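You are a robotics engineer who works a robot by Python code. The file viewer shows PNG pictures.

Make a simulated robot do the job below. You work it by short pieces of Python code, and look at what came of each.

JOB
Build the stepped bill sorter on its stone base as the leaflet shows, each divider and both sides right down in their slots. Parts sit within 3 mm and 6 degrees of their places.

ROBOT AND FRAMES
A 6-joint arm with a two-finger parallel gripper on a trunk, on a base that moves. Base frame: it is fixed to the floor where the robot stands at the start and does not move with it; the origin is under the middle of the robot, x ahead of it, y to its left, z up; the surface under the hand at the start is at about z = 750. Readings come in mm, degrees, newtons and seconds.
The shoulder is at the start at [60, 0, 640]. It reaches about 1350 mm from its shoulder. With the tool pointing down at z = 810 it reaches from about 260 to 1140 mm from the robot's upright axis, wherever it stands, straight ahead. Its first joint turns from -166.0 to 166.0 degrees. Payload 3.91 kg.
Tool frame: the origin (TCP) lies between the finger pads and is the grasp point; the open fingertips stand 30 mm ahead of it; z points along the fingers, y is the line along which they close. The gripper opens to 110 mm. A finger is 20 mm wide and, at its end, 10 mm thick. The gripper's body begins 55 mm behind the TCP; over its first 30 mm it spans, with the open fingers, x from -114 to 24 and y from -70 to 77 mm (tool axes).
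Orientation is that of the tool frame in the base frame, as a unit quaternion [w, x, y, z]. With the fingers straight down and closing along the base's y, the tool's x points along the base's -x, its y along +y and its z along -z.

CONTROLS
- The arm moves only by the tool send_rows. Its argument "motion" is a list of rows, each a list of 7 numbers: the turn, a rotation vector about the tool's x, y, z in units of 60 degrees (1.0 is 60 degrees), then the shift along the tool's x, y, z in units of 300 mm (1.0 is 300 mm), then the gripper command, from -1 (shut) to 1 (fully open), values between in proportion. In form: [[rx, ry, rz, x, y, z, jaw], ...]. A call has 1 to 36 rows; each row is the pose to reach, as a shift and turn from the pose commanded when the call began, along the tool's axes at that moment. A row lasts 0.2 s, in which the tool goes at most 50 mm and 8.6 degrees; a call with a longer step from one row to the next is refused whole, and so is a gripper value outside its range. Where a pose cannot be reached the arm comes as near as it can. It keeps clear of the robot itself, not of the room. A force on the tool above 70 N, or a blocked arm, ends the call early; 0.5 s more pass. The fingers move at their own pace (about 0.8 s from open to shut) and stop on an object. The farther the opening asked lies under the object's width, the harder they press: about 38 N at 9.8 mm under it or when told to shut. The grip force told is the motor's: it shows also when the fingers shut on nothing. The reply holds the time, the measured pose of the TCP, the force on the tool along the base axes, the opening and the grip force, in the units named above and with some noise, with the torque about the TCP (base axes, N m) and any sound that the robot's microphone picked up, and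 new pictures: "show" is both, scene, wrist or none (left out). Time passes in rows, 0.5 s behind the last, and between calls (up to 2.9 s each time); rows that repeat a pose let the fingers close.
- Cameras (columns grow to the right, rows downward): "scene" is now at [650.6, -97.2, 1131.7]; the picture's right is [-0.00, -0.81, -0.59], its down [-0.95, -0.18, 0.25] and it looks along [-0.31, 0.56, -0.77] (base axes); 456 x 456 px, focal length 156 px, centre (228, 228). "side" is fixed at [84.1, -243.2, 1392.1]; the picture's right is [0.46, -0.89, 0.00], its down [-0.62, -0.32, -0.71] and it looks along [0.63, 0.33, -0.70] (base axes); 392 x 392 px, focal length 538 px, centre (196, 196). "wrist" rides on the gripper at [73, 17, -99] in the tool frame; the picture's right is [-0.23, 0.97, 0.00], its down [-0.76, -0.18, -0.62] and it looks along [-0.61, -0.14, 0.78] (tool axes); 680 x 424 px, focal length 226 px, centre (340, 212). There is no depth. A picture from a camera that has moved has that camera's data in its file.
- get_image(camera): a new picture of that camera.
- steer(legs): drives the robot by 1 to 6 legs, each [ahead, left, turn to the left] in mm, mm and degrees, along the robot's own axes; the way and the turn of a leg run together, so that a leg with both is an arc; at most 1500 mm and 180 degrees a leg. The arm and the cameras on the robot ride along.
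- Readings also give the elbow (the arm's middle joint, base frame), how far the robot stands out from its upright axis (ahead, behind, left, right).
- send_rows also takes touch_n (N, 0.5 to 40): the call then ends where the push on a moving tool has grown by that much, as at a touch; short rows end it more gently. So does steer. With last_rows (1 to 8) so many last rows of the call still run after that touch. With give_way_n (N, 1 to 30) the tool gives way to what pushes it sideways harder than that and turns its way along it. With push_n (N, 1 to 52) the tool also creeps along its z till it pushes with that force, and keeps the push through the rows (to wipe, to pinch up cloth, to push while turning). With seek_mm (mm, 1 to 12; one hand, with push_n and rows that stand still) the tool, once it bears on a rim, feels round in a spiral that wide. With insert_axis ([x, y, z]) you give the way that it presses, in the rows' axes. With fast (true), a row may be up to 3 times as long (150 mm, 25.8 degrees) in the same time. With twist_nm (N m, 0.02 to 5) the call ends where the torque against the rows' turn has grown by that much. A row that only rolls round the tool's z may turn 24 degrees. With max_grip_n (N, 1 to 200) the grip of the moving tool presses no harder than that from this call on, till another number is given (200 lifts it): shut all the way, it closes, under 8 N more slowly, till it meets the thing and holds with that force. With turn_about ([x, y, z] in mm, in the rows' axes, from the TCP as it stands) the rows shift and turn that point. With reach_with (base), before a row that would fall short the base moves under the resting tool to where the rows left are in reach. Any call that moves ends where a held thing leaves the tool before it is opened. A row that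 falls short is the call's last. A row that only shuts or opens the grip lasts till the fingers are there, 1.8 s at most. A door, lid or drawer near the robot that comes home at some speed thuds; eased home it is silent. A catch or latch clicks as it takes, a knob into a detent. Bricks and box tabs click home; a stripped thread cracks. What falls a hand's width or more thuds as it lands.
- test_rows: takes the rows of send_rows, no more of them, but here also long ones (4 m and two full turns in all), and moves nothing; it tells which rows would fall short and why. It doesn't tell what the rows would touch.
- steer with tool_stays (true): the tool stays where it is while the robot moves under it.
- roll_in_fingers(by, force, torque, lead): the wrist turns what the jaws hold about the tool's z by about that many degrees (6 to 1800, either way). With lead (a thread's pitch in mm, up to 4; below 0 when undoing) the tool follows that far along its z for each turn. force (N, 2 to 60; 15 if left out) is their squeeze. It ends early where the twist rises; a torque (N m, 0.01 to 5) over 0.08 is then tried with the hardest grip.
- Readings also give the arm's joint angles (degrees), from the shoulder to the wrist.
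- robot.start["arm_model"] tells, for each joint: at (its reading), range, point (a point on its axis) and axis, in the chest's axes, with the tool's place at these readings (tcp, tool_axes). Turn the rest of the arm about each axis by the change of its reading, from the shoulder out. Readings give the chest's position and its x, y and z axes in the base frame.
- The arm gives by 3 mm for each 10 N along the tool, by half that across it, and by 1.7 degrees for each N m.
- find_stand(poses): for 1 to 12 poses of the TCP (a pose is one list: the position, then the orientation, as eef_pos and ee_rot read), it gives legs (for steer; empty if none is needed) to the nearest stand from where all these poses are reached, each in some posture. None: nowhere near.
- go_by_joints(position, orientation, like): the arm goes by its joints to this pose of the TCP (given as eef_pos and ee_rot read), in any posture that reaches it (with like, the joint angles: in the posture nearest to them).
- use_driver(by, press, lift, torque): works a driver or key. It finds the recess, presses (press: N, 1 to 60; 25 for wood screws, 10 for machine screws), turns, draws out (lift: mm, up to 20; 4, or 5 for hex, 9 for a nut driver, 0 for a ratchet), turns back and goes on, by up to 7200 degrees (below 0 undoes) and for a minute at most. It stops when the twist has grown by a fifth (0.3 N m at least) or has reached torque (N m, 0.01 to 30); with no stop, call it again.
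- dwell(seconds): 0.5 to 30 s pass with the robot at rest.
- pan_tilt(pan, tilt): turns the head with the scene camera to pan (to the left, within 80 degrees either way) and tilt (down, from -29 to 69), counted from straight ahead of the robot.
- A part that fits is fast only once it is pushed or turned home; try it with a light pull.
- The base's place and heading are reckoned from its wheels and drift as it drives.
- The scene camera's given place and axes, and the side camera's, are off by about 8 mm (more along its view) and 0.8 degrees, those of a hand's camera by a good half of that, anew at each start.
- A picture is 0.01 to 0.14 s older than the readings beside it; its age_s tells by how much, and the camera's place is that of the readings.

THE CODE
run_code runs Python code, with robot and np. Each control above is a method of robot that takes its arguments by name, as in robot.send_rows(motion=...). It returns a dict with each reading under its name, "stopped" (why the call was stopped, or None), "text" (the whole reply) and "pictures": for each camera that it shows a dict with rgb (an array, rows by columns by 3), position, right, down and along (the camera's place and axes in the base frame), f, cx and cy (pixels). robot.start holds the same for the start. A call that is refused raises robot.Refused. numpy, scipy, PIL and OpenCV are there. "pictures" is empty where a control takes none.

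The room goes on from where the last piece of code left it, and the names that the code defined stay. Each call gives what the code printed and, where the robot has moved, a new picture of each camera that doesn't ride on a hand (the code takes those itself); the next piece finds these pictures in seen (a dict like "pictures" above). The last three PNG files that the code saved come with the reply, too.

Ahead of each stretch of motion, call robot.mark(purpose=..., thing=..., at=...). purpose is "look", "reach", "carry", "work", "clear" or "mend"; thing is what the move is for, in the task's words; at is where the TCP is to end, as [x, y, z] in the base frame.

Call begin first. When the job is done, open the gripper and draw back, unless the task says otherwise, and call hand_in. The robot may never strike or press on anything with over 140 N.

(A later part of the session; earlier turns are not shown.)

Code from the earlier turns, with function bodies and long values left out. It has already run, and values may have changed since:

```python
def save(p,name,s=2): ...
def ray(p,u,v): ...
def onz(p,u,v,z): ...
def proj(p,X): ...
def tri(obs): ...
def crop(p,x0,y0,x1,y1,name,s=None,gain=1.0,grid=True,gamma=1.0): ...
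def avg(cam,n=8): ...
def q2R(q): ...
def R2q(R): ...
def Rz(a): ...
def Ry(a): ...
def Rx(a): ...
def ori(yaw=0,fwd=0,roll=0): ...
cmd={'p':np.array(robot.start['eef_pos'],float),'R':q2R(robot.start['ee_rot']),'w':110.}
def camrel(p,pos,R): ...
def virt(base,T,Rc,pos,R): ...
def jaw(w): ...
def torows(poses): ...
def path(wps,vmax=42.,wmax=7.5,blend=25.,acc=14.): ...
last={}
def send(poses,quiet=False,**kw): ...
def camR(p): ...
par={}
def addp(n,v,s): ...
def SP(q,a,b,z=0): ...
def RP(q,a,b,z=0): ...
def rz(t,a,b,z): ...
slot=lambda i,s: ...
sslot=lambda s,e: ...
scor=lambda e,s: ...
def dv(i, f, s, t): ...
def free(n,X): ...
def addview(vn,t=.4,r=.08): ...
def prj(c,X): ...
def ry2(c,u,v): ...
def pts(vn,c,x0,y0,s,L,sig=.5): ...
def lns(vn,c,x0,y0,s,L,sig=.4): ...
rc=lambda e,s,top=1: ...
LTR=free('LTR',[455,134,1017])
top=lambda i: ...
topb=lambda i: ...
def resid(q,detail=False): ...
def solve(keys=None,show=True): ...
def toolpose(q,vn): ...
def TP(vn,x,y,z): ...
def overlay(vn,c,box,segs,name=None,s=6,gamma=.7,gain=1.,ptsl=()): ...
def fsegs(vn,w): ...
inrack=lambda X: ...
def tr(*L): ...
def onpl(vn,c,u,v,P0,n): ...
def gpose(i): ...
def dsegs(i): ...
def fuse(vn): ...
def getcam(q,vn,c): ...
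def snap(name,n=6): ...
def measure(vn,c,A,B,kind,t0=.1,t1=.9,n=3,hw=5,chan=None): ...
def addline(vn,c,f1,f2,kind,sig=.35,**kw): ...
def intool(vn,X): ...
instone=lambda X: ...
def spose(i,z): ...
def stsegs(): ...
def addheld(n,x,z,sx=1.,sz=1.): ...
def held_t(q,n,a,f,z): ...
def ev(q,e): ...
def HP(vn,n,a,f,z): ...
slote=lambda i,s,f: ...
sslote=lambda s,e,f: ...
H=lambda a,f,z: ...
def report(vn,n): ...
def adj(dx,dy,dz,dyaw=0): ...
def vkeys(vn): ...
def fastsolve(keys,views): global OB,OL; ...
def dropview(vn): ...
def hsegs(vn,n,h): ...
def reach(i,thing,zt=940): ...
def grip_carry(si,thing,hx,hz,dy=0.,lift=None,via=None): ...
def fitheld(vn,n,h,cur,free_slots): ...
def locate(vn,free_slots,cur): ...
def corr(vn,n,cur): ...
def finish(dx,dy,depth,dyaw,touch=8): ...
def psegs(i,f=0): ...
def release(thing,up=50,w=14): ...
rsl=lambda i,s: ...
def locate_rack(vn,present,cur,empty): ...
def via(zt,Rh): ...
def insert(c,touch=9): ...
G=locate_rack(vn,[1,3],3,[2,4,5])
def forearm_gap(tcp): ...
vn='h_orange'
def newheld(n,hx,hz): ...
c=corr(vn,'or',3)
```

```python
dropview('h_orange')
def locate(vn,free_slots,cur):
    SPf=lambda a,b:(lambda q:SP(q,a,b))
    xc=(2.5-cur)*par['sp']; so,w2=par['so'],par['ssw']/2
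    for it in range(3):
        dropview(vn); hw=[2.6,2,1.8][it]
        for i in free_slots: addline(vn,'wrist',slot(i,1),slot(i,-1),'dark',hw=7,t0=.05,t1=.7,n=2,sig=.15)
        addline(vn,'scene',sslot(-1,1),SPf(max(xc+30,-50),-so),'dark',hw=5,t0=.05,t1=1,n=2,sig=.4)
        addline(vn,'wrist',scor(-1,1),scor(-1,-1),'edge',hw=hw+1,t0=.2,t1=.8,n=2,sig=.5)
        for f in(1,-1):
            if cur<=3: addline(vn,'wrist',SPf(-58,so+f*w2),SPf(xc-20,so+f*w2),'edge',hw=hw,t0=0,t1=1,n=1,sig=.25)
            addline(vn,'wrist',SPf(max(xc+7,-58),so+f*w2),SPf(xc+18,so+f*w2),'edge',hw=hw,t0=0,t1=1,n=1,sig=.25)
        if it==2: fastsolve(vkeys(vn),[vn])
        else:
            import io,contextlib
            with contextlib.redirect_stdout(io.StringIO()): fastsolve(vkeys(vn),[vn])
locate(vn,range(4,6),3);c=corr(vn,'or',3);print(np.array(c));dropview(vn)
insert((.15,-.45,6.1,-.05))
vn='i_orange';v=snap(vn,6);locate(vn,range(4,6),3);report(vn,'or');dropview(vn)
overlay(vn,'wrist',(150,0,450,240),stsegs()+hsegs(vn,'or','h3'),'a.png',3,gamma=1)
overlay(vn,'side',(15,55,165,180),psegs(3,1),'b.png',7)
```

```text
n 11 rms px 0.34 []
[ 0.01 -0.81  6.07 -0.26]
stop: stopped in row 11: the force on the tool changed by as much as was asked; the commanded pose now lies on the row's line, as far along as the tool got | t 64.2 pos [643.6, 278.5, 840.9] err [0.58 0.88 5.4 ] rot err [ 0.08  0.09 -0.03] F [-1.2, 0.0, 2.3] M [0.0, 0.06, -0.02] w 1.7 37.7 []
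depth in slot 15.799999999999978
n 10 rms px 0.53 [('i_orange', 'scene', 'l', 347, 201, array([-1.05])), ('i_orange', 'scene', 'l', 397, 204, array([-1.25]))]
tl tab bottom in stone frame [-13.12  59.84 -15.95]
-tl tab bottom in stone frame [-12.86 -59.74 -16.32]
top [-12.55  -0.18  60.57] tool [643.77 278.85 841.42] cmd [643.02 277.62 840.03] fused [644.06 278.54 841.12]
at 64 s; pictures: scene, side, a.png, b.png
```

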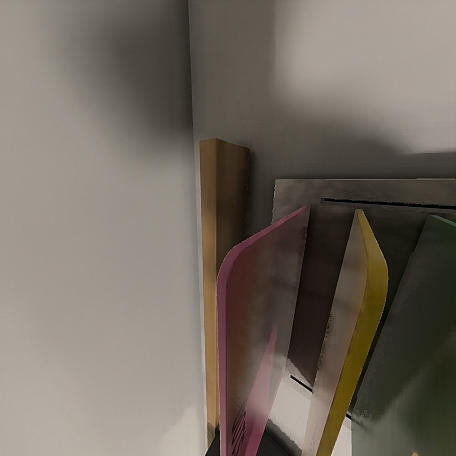

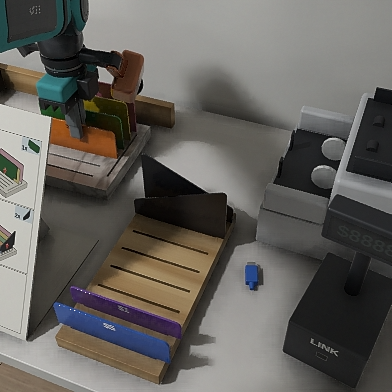

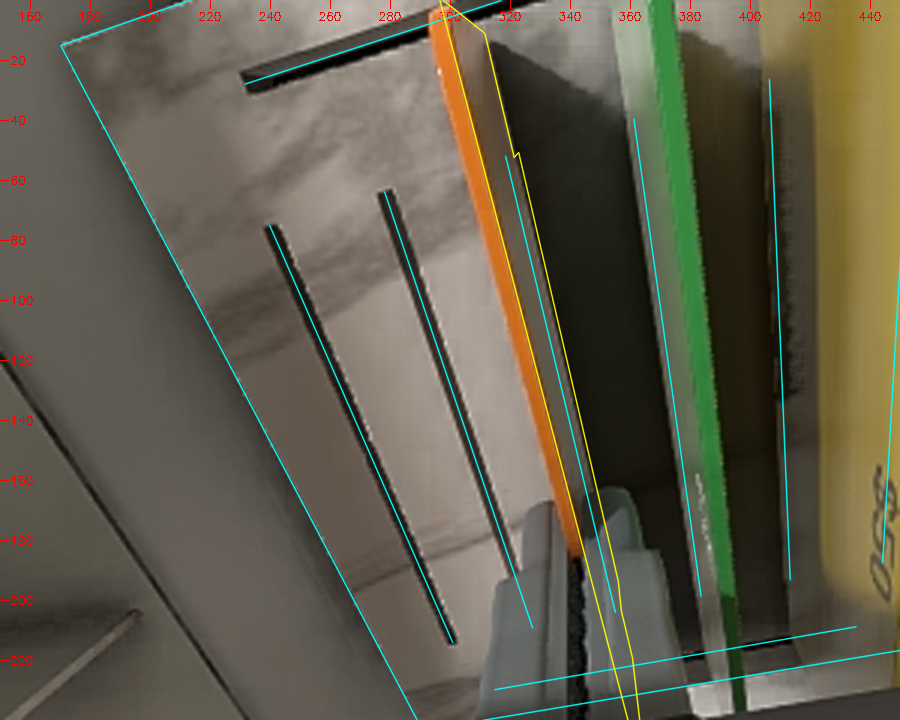

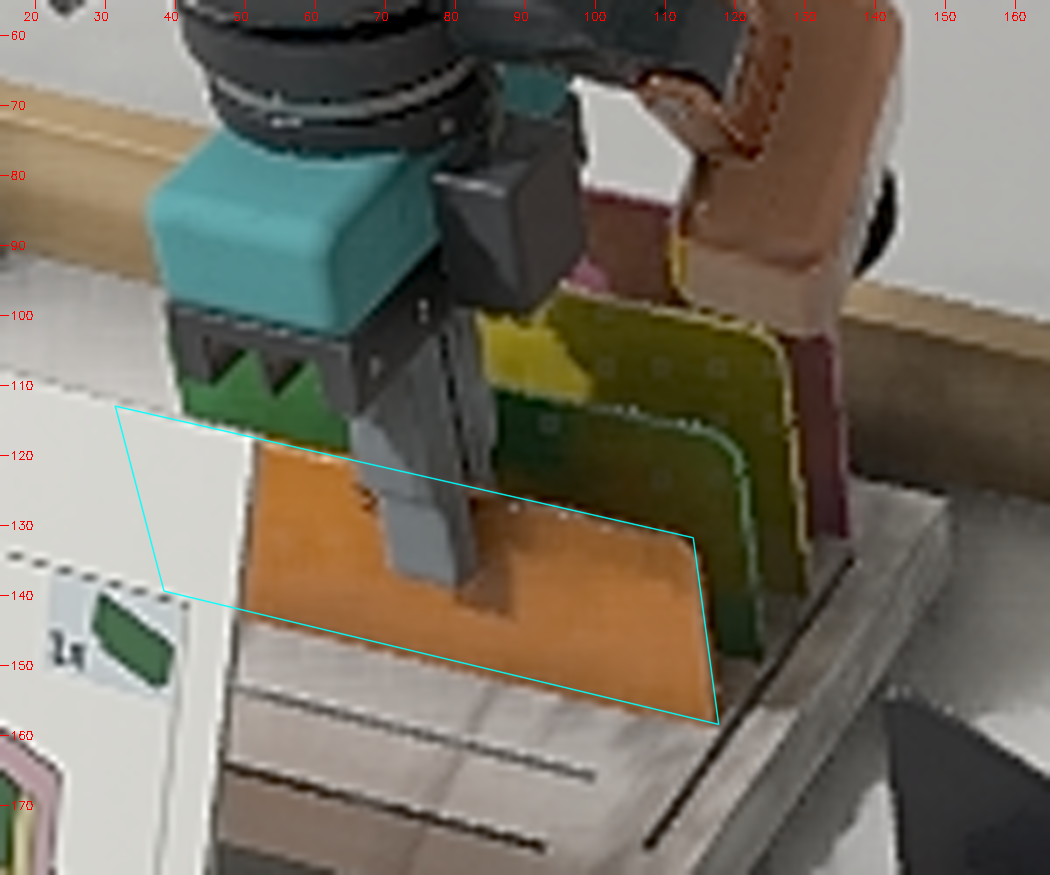

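```python
OFF=-7.
g,Rg=gpose(0);t=robot.test_rows(motion=torows([(g+[0,0,100],Rg,20),(g,Rg,20)]))['text'];print(t);assert 'every row' in t
release('orange $10 divider',up=60,w=13)
v=snap('r_orange',4)
BIAS=np.array([1.8,1.0,1.0])
reach(0,'blue $5 divider')
vn='g_blue';v=snap(vn,6);G=locate_rack(vn,[1],0,[2,3,4]);print(G)
overlay(vn,'wrist',(200,0,630,280),fsegs(vn,last['grip_width'])+sum([dsegs(i) for i in [0,1]],[]),'a.png',3)
```

```text
every row is in reach
stop: None | t 66.7 pos [641.1, 276.0, 902.3] err [-1.92 -1.62  1.11] rot err [-0.01  0.16 -0.03] F [0.6, -1.1, -0.8] M [-0.03, 0.01, -0.01] w 12.8 0.1 []
stop: None | t 71.9 pos [351.8, 10.0, 822.8] err [ 0.97 -0.    1.98] rot err [-0.09  0.24  0.24] F [0.1, -0.1, -0.4] M [0.01, -0.02, 0.01] w 19.0 0.2 []
n 8 rms px 0.26 []
purple [(-0.5, 5.0), (-0.5, 4.3)]
slot 2 [(0.1, 6.6), (0.1, 5.7)]
slot 3 [(0.1, 6.7), (-0.0, 5.7)]
slot 4 [(0.0, 6.4), (0.1, 5.4)]
edge [(1.5, 48.9)]
n 9 rms px 0.24 []
in tool [array([86.43,  1.03, 52.24]), array([86.36,  1.27,  6.75]), array([-72.69,   0.1 ,  52.48]), array([-72.76,   0.34,   6.99])]
bias [1.38 1.16 2.88]
[ 6.87  0.57 52.36]
at 72 s; pictures: scene, side, a.png
```

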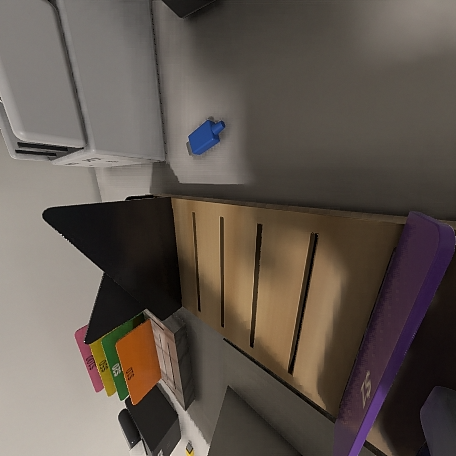

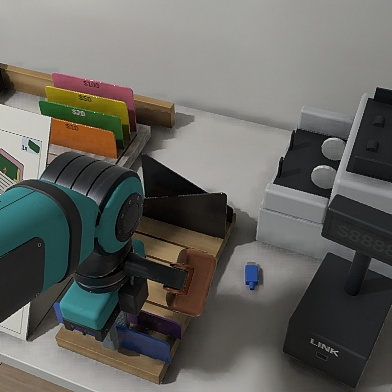

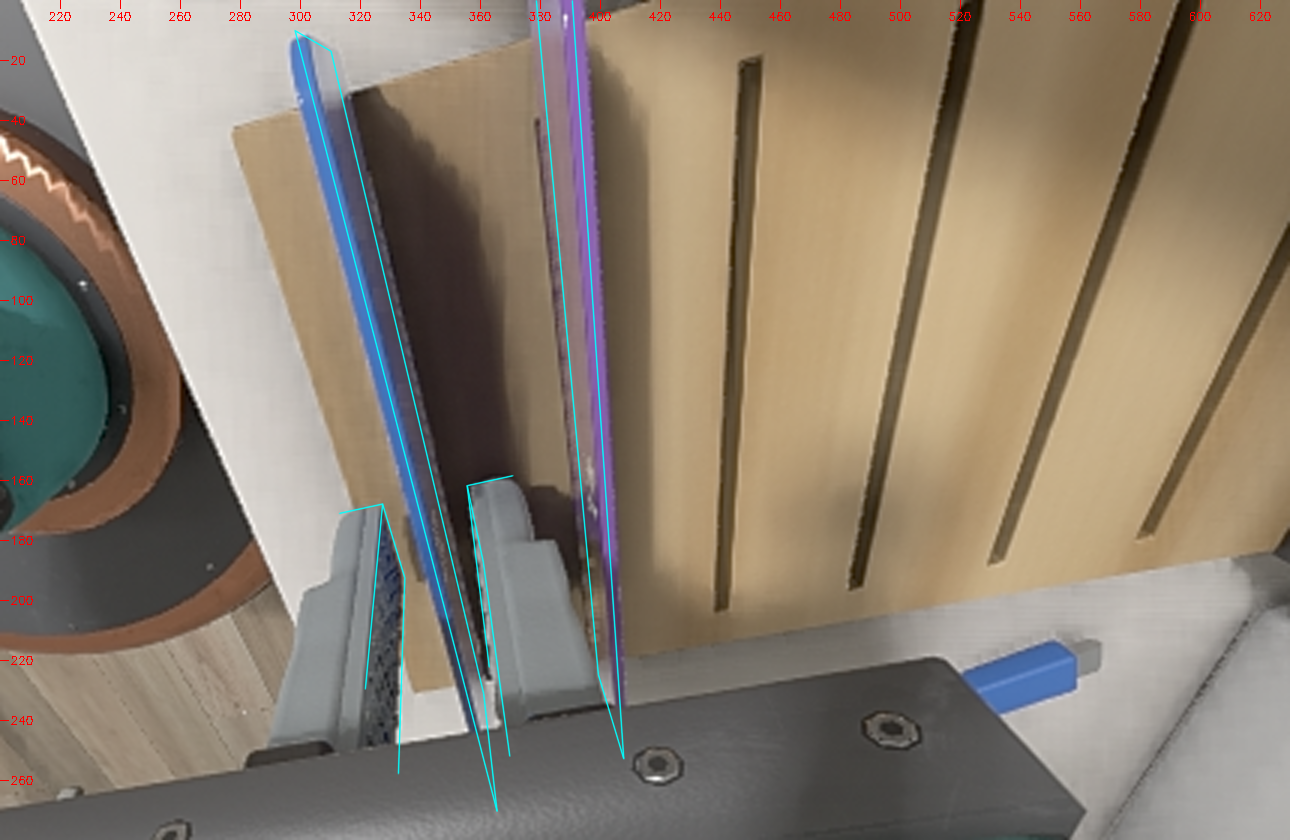

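```python
dropview('g_blue')
def locate(vn,free_slots,cur):
    import io,contextlib
    SPf=lambda a,b:(lambda q:SP(q,a,b))
    xc=(2.5-cur)*par['sp']; so,w2=par['so'],par['ssw']/2
    for it in range(3):
        dropview(vn); hw=[3.2,2.2,1.8][it]
        for i in free_slots: addline(vn,'wrist',slot(i,1),slot(i,-1),'dark',hw=8,t0=.05,t1=.6,n=2,sig=.15)
        addline(vn,'scene',scor(1,-1),SPf(max(xc+40,-50),-par['sY']+.15),'edge',hw=2.5,t0=.05,t1=1,n=2,sig=.6)
        addline(vn,'wrist',scor(-1,1),scor(-1,-1),'edge',hw=hw+1,t0=.15,t1=.57,n=2,sig=.5)
        for f in(1,-1):
            addline(vn,'wrist',SPf(max(xc+6,-58),so+f*w2),SPf(xc+15,so+f*w2),'edge',hw=hw,t0=0,t1=1,n=1,sig=.25)
        if it==2: fastsolve(vkeys(vn),[vn])
        else:
            with contextlib.redirect_stdout(io.StringIO()): fastsolve(vkeys(vn),[vn])
SB=np.array([0.7,1.4,0.2])
grip_carry(4,'blue $5 divider',6.9,52.2,dy=.3,via=via)
vn='h_blue';v=snap(vn,8)
newheld('bl',6.9,52.2);fitheld(vn,'bl','h0',4,[5]);c=corr(vn,'bl',4);print(np.array(c))
```

```text
stop: None | t 72.7 pos [351.8, 9.6, 822.8] err [ 0.67 -0.43  1.98] rot err [-0.07 -0.25 -0.33] F [1.5, -0.7, 0.3] M [-0.01, -0.03, 0.04] w 2.0 38.1 []
21
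stop: None | t 77.2 pos [617.0, 278.8, 850.2] err [1.21 1.84 1.7 ] rot err [ 0.14  0.33 -0.24] F [0.4, 0.5, -0.3] M [0.01, -0.02, 0.01] w 2.0 37.7 []
n 7 rms px 0.13 []
tab wr [(0.5, 12.8), (-0.3, 16.6)]
end wr [(1.8, 94.3)]
top wr [(1.2, 35.2), (1.0, 46.0)]
n 12 rms px 0.2 []
{'bl_x': 7.53, 'bl_y': 0.17, 'bl_z': 51.61, 'bl_rx': 0.17, 'bl_ry': 0.64, 'bl_rz': -0.05}
tl tab bottom in stone frame [-39.07  61.08   7.91]
-tl tab bottom in stone frame [-39.27 -58.49   6.41]
top [-38.55   0.33  83.87] tool [617.56 278.32 850.17] cmd [615.79 276.96 848.5 ] fused [617.   278.7  850.37]
target -40.45251368604005
[-1.43 -1.29  7.16  0.09]
at 77 s; pictures: scene, side, a.png, b.png
```

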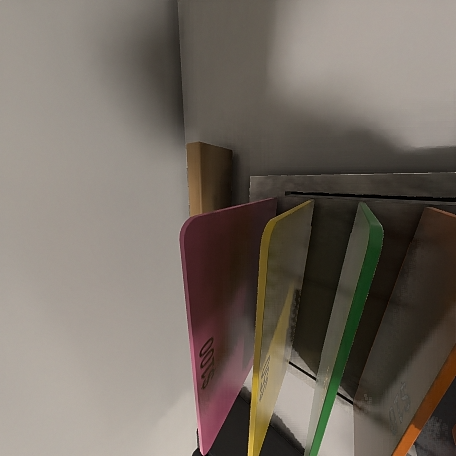

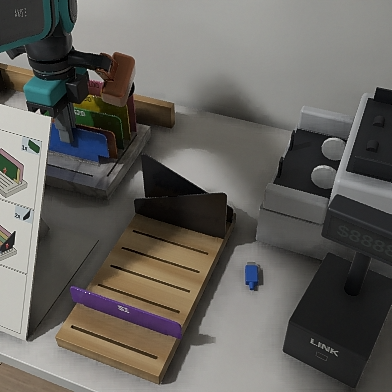

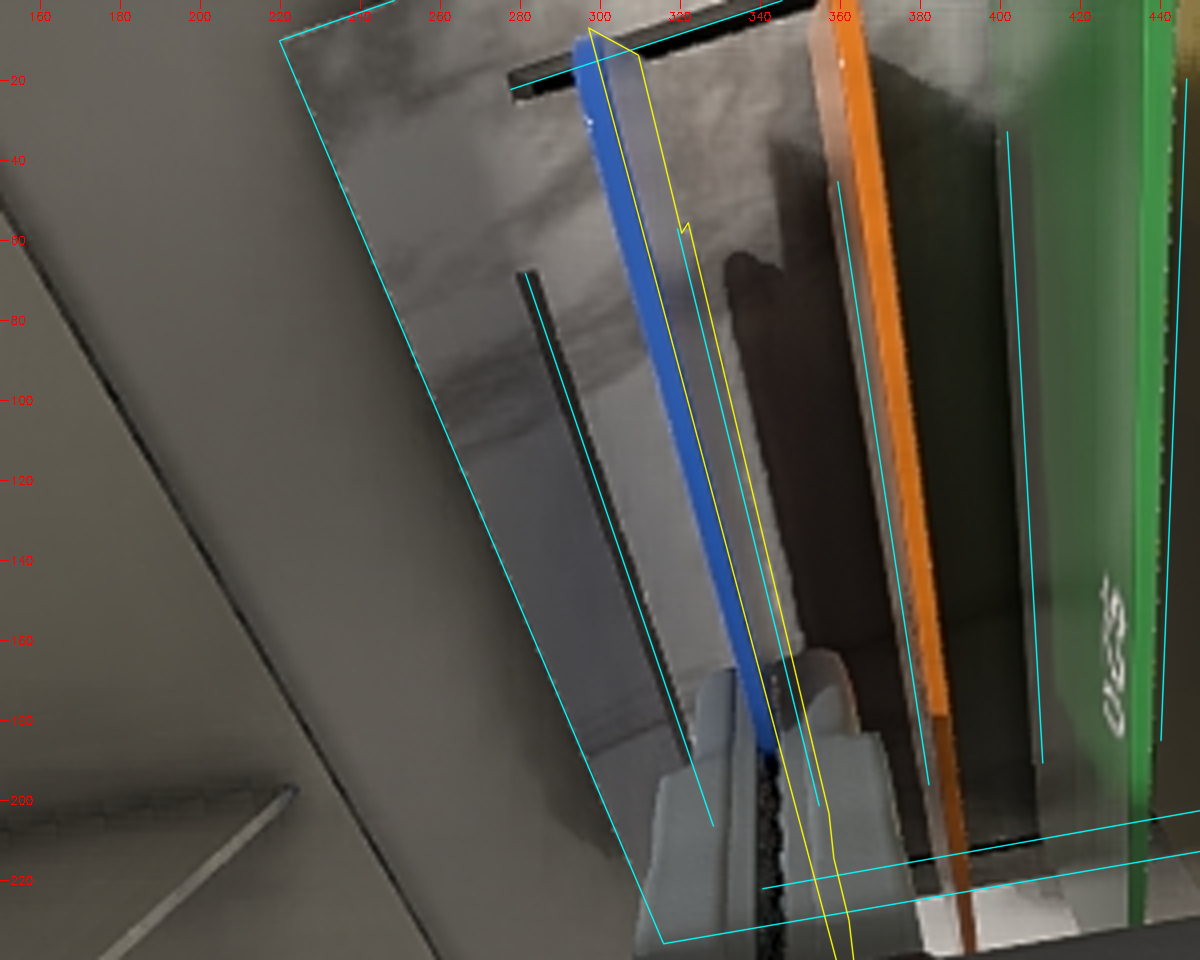

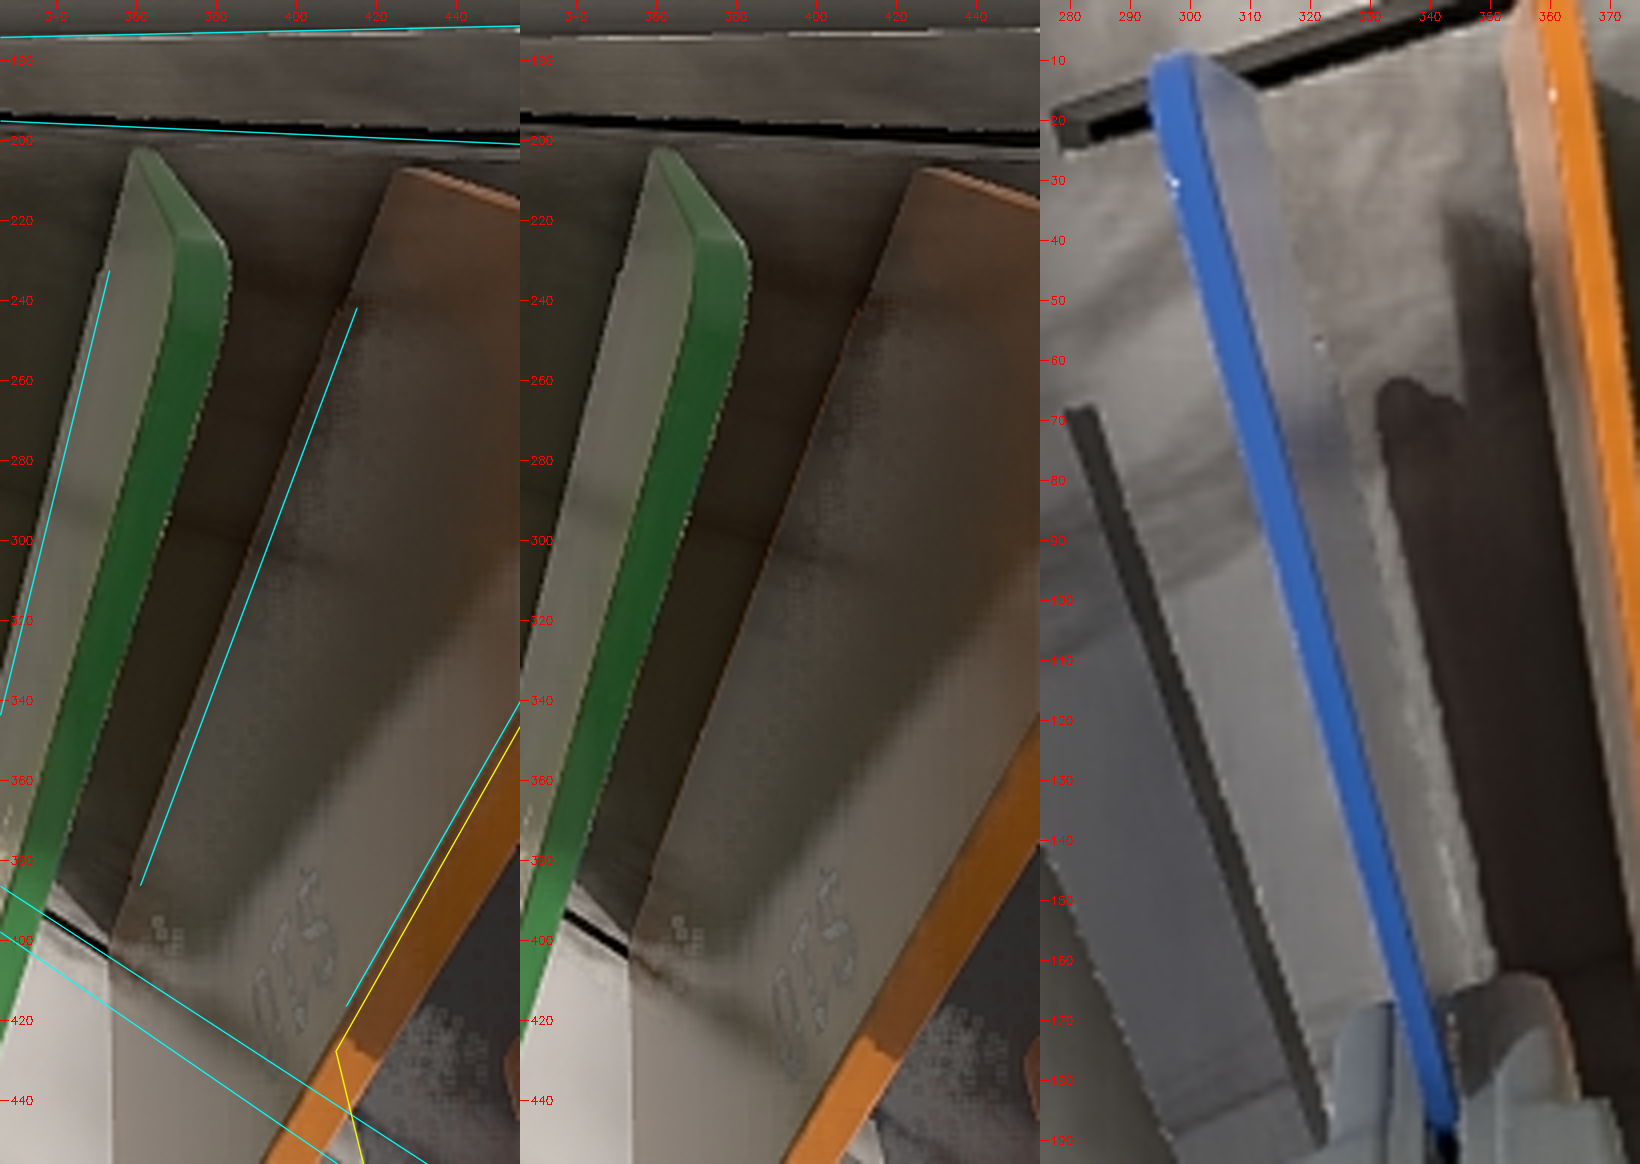

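```python
dropview('h_blue')
insert((-1.15,-.9,7.2,.03))
vn='i_blue';v=snap(vn,6);locate(vn,[5],4);report(vn,'bl');dropview(vn)
overlay(vn,'wrist',(150,0,450,240),stsegs()+hsegs(vn,'bl','h0'),'a.png',3,gamma=.8)
overlay(vn,'side',(15,55,165,190),psegs(4,1),'b.png',7)
```

```text
stop: None | t 79.6 pos [615.1, 277.7, 825.5] err [0.33 1.78 5.7 ] rot err [ 0.01 -0.16 -0.11] F [0.9, 1.4, 7.7] M [-0.05, -0.03, 0.0] w 2.0 38.3 []
depth in slot 17.500000000000046
n 7 rms px 0.12 []
tl tab bottom in stone frame [-40.79  60.54 -16.45]
-tl tab bottom in stone frame [-40.76 -59.04 -17.71]
top [-40.7   -0.06  59.62] tool [615.55 277.64 825.94] cmd [614.77 275.92 819.8 ] fused [615.76 277.94 825.96]
at 80 s; pictures: scene, side, a.png, b.png
```

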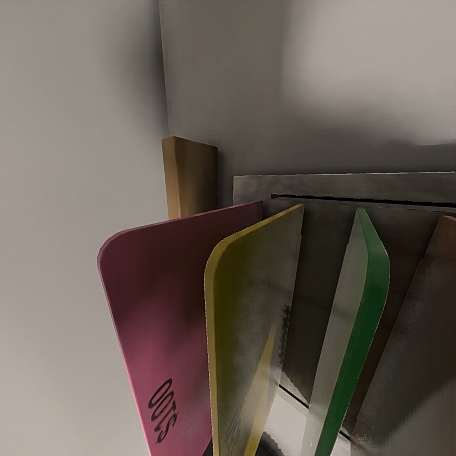

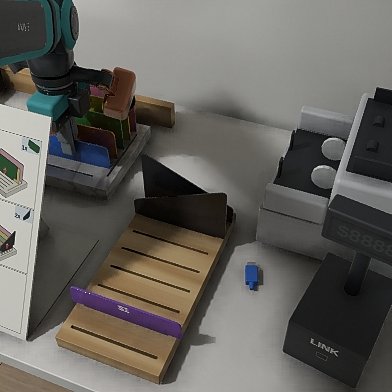

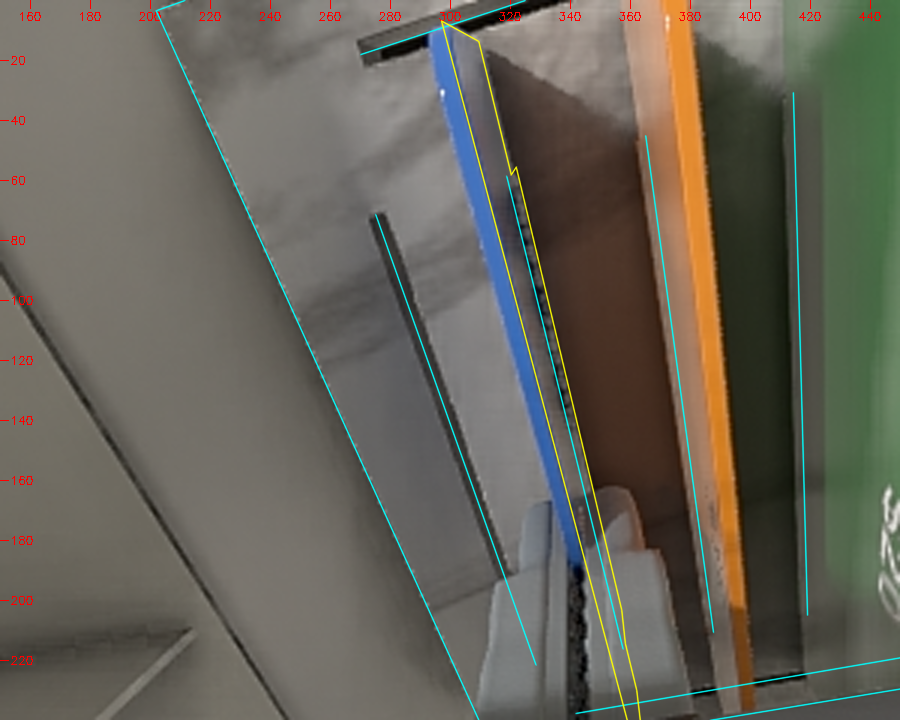

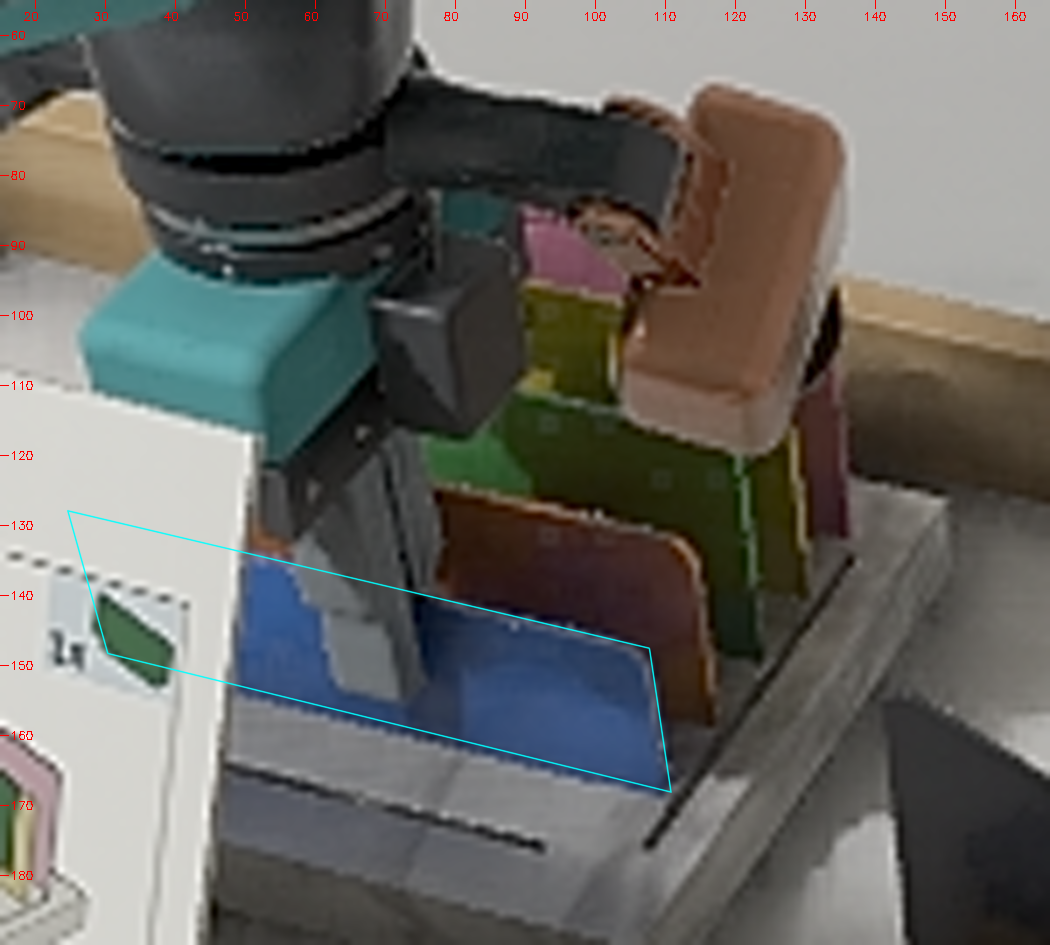

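```python
UP=7.5
release('blue $5 divider',up=62,w=13)
v=snap('r_blue',4)
BIAS=np.array([1.5,1.0,2.0])
reach(1,'purple $1 divider')
vn='g_purple';v=snap(vn,6);G=locate_rack(vn,[],1,[0,2,3,4]);print(G)
overlay(vn,'wrist',(170,0,600,280),fsegs(vn,last['grip_width'])+sum([dsegs(i) for i in [1]],[]),'a.png',3)
```

```text
stop: None | t 81.7 pos [613.7, 276.7, 885.7] err [-1.07  0.78  0.58] rot err [-0.16 -0.01 -0.11] F [-0.1, 0.6, 0.1] M [0.0, 0.02, -0.03] w 13.0 0.0 []
stop: None | t 86.6 pos [387.5, 13.4, 814.7] err [ 0.46 -0.22  3.64] rot err [-0.08  0.08  0.16] F [-0.1, -0.2, 0.0] M [0.0, -0.03, -0.03] w 19.0 0.0 []
n 8 rms px 0.05 []
slot 0 [(-0.0, 6.1), (-0.0, 5.3)]
slot 2 [(-0.1, 6.6), (-0.1, 5.8)]
slot 3 [(0.0, 6.8), (0.0, 5.6)]
slot 4 [(0.1, 6.8), (0.0, 5.8)]
edge [(0.8, 51.3)]
n 9 rms px 0.05 []
in tool [array([87.26,  0.89, 43.97]), array([87.23,  0.78,  9.75]), array([-71.86,   0.3 ,  44.13]), array([-71.89,   0.19,   9.9 ])]
bias [1.05 0.29 4.33]
[ 7.7   0.6  44.05]
at 87 s; pictures: scene, side, a.png
```

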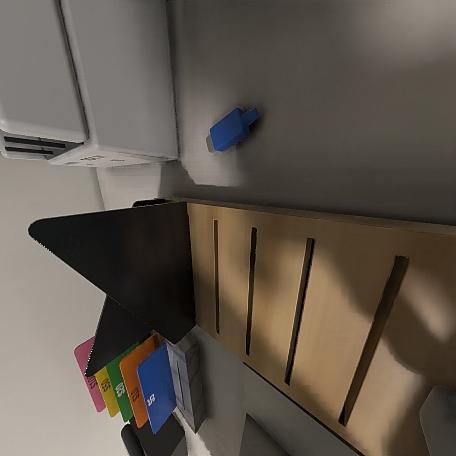

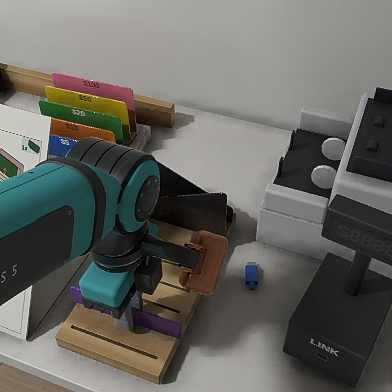

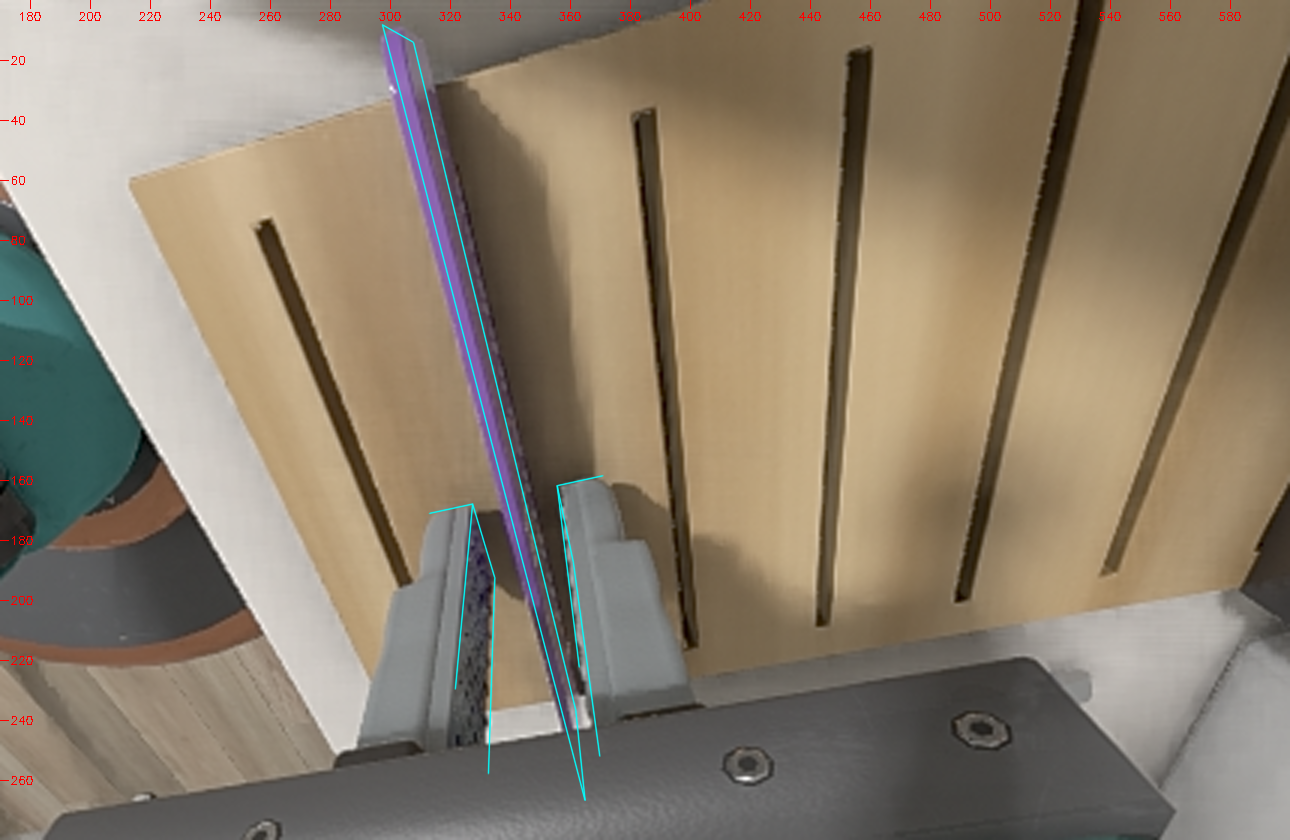

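```python
dropview('g_purple')
SB=np.array([1.5,1.6,1.8])
grip_carry(5,'purple $1 divider',7.7,44.0,dy=.7,via=via)
vn='h_purple';v=snap(vn,10)
newheld('pu',7.7,44.0);fitheld(vn,'pu','h1',5,[]);c=corr(vn,'pu',5);print(np.array(c))
```

```text
stop: None | t 87.6 pos [387.9, 13.9, 814.2] err [0.16 0.21 3.14] rot err [-0.08  0.08  0.16] F [0.8, -0.7, 0.0] M [0.0, -0.07, -0.06] w 1.7 38.0 []
20
stop: None | t 92.6 pos [588.9, 275.1, 839.1] err [0.53 2.78 0.4 ] rot err [-0.01  0.16 -0.08] F [-1.0, -0.5, 0.1] M [0.01, 0.03, 0.0] w 1.7 37.9 []
n 5 rms px 0.22 []
tab wr [(-0.3, 91.0), (-0.1, 59.7)]
end wr [(-1.8, 19.0)]
top wr [(1.4, 71.7), (1.4, 75.3)]
n 10 rms px 0.34 []
{'pu_x': 6.97, 'pu_y': 0.14, 'pu_z': 43.29, 'pu_rx': 0.11, 'pu_ry': 0.28, 'pu_rz': -0.1}
tl tab bottom in stone frame [-68.08  60.7    5.53]
-tl tab bottom in stone frame [-67.7  -58.88   4.97]
top [-67.55   0.56  81.96] tool [588.78 275.15 840.01] cmd [588.37 272.32 838.7 ] fused [588.77 275.34 840.08]
target -67.42085614340007
[ 0.32 -0.91  5.25 -0.18]
at 93 s; pictures: scene, side, a.png, b.png
```

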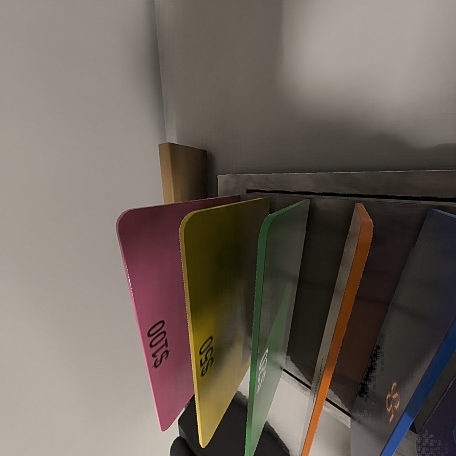

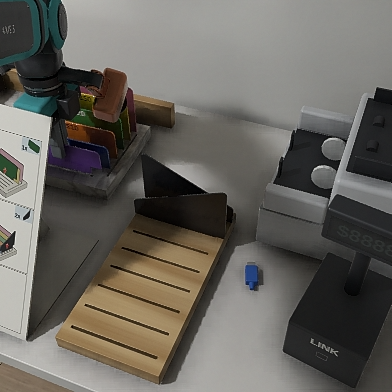

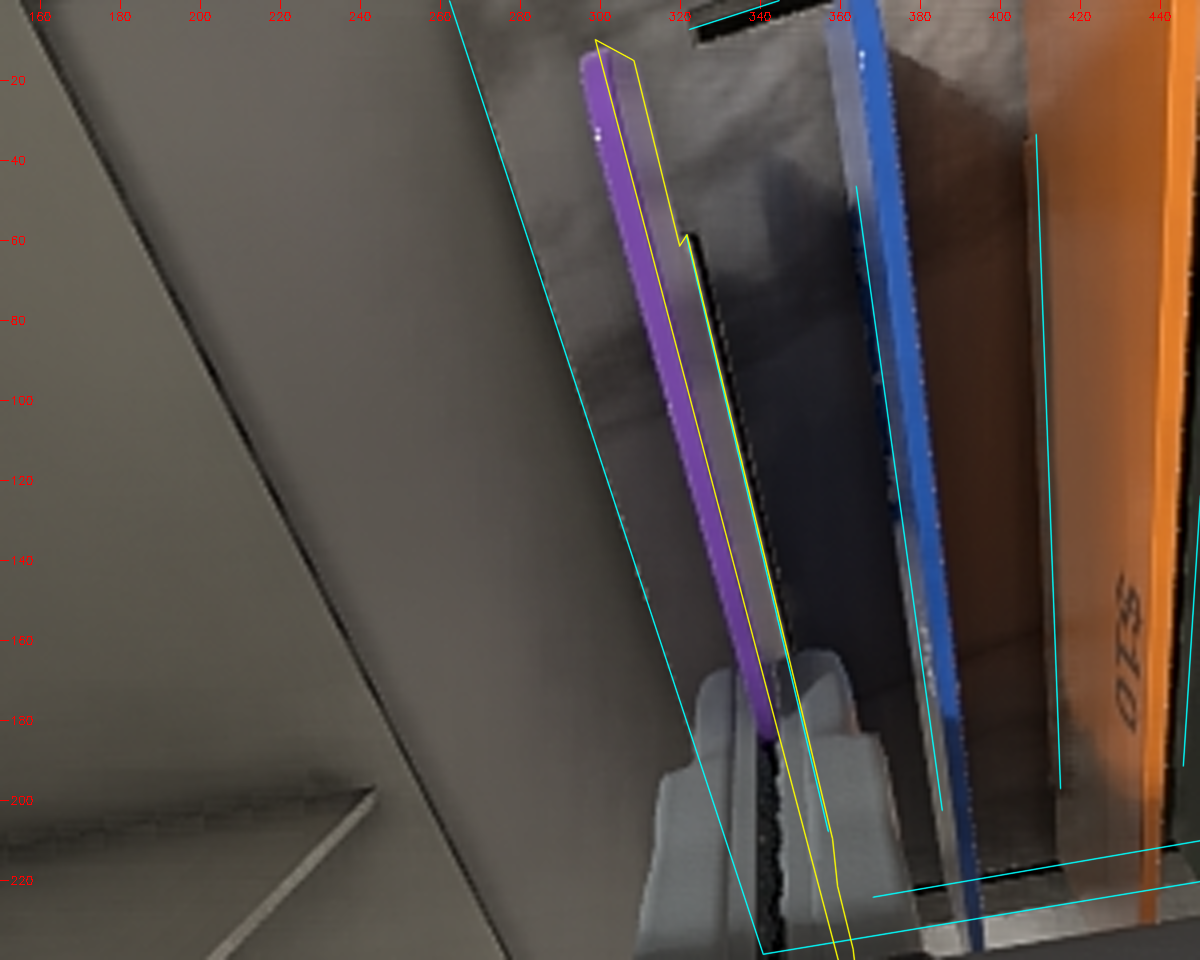

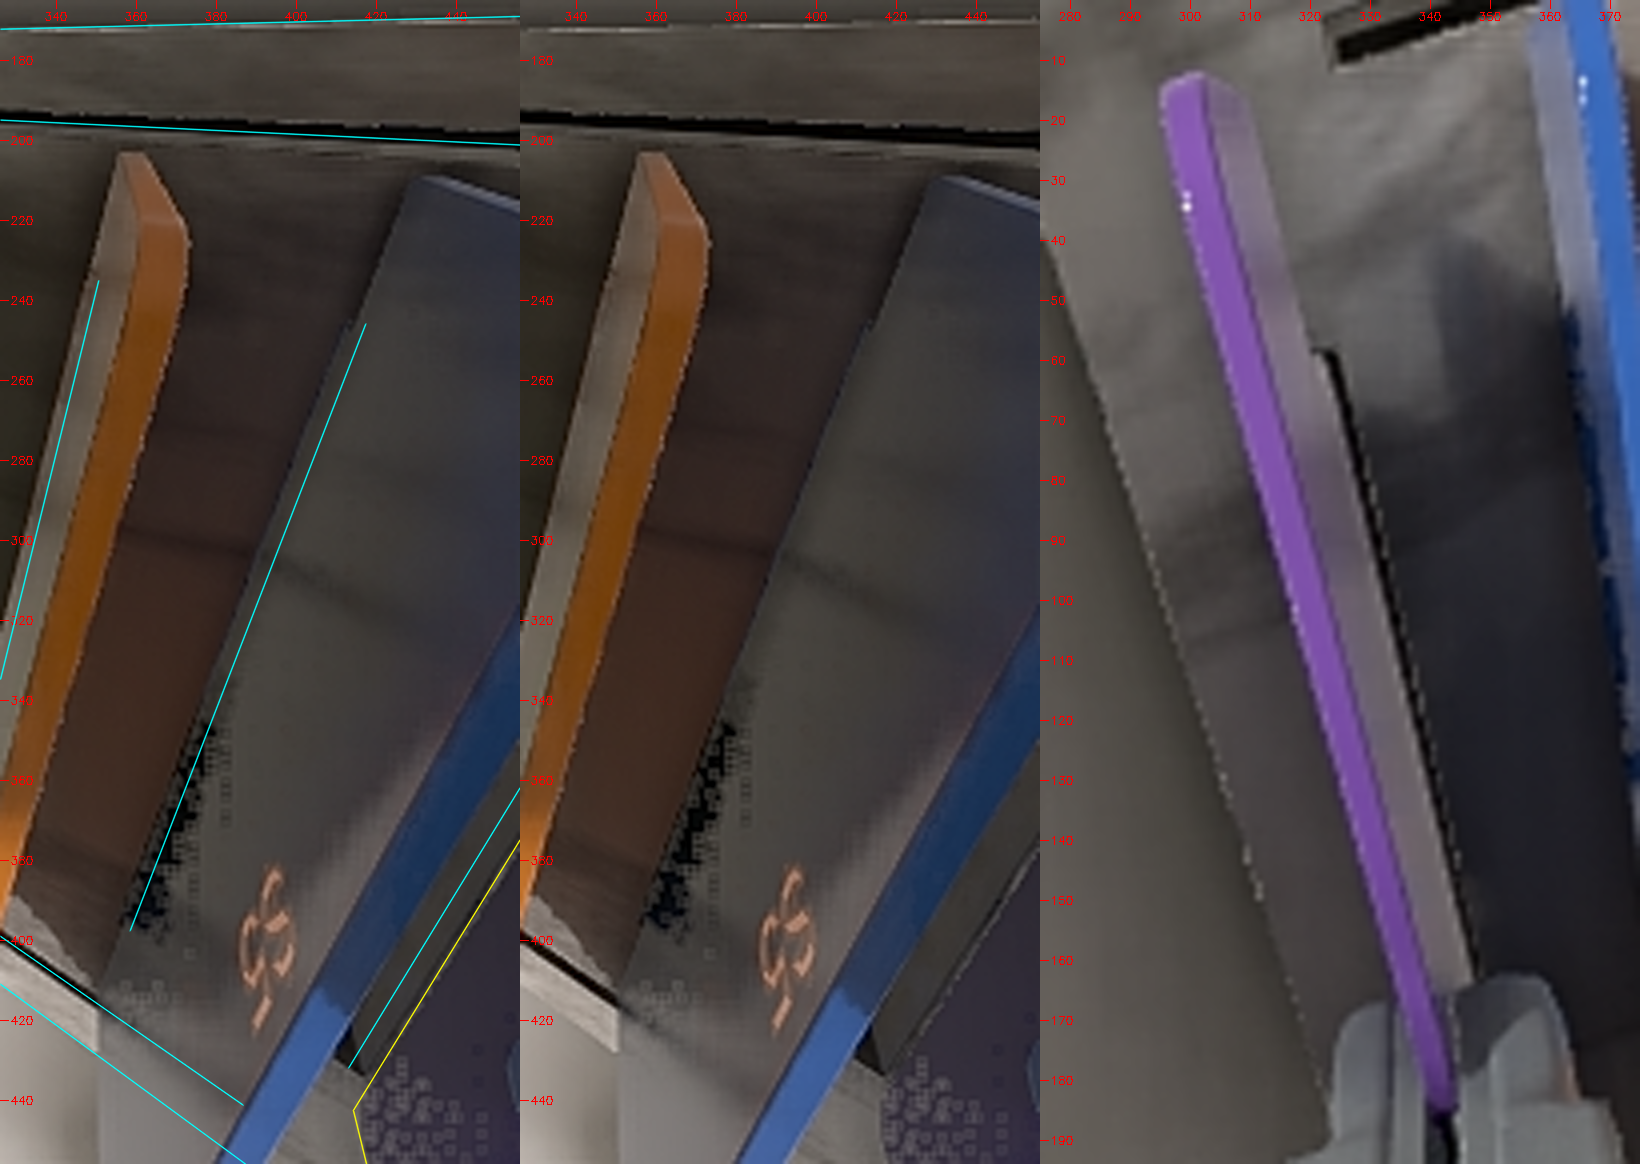

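```python
dropview('h_purple')
insert((.3,-.8,5.0,-.1))
vn='i_purple';v=snap(vn,6);report(vn,'pu')
overlay(vn,'wrist',(200,0,500,240),stsegs()+hsegs(vn,'pu','h1'),'a.png',3,gamma=.7)
overlay(vn,'side',(15,55,165,205),psegs(5,1),'b.png',7)
```

```text
stop: stopped in row 8: the force on the tool changed by as much as was asked; the commanded pose now lies on the row's line, as far along as the tool got | t 94.7 pos [588.4, 273.4, 830.3] err [-0.38  1.83 18.1 ] rot err [0.4  0.11 0.02] F [0.5, 4.5, 0.9] M [0.2, 0.02, 0.03] w 1.7 38.1 []
depth in slot 3.800000000000068
tl tab bottom in stone frame [-67.98  59.3   -2.77]
-tl tab bottom in stone frame [-67.66 -60.28  -4.25]
top [-67.6   -1.43  73.2 ] tool [588.99 273.3  831.19] cmd [588.78 271.57 829.85] fused [588.99 273.3  831.19]
at 95 s; pictures: scene, side, a.png, b.png
```

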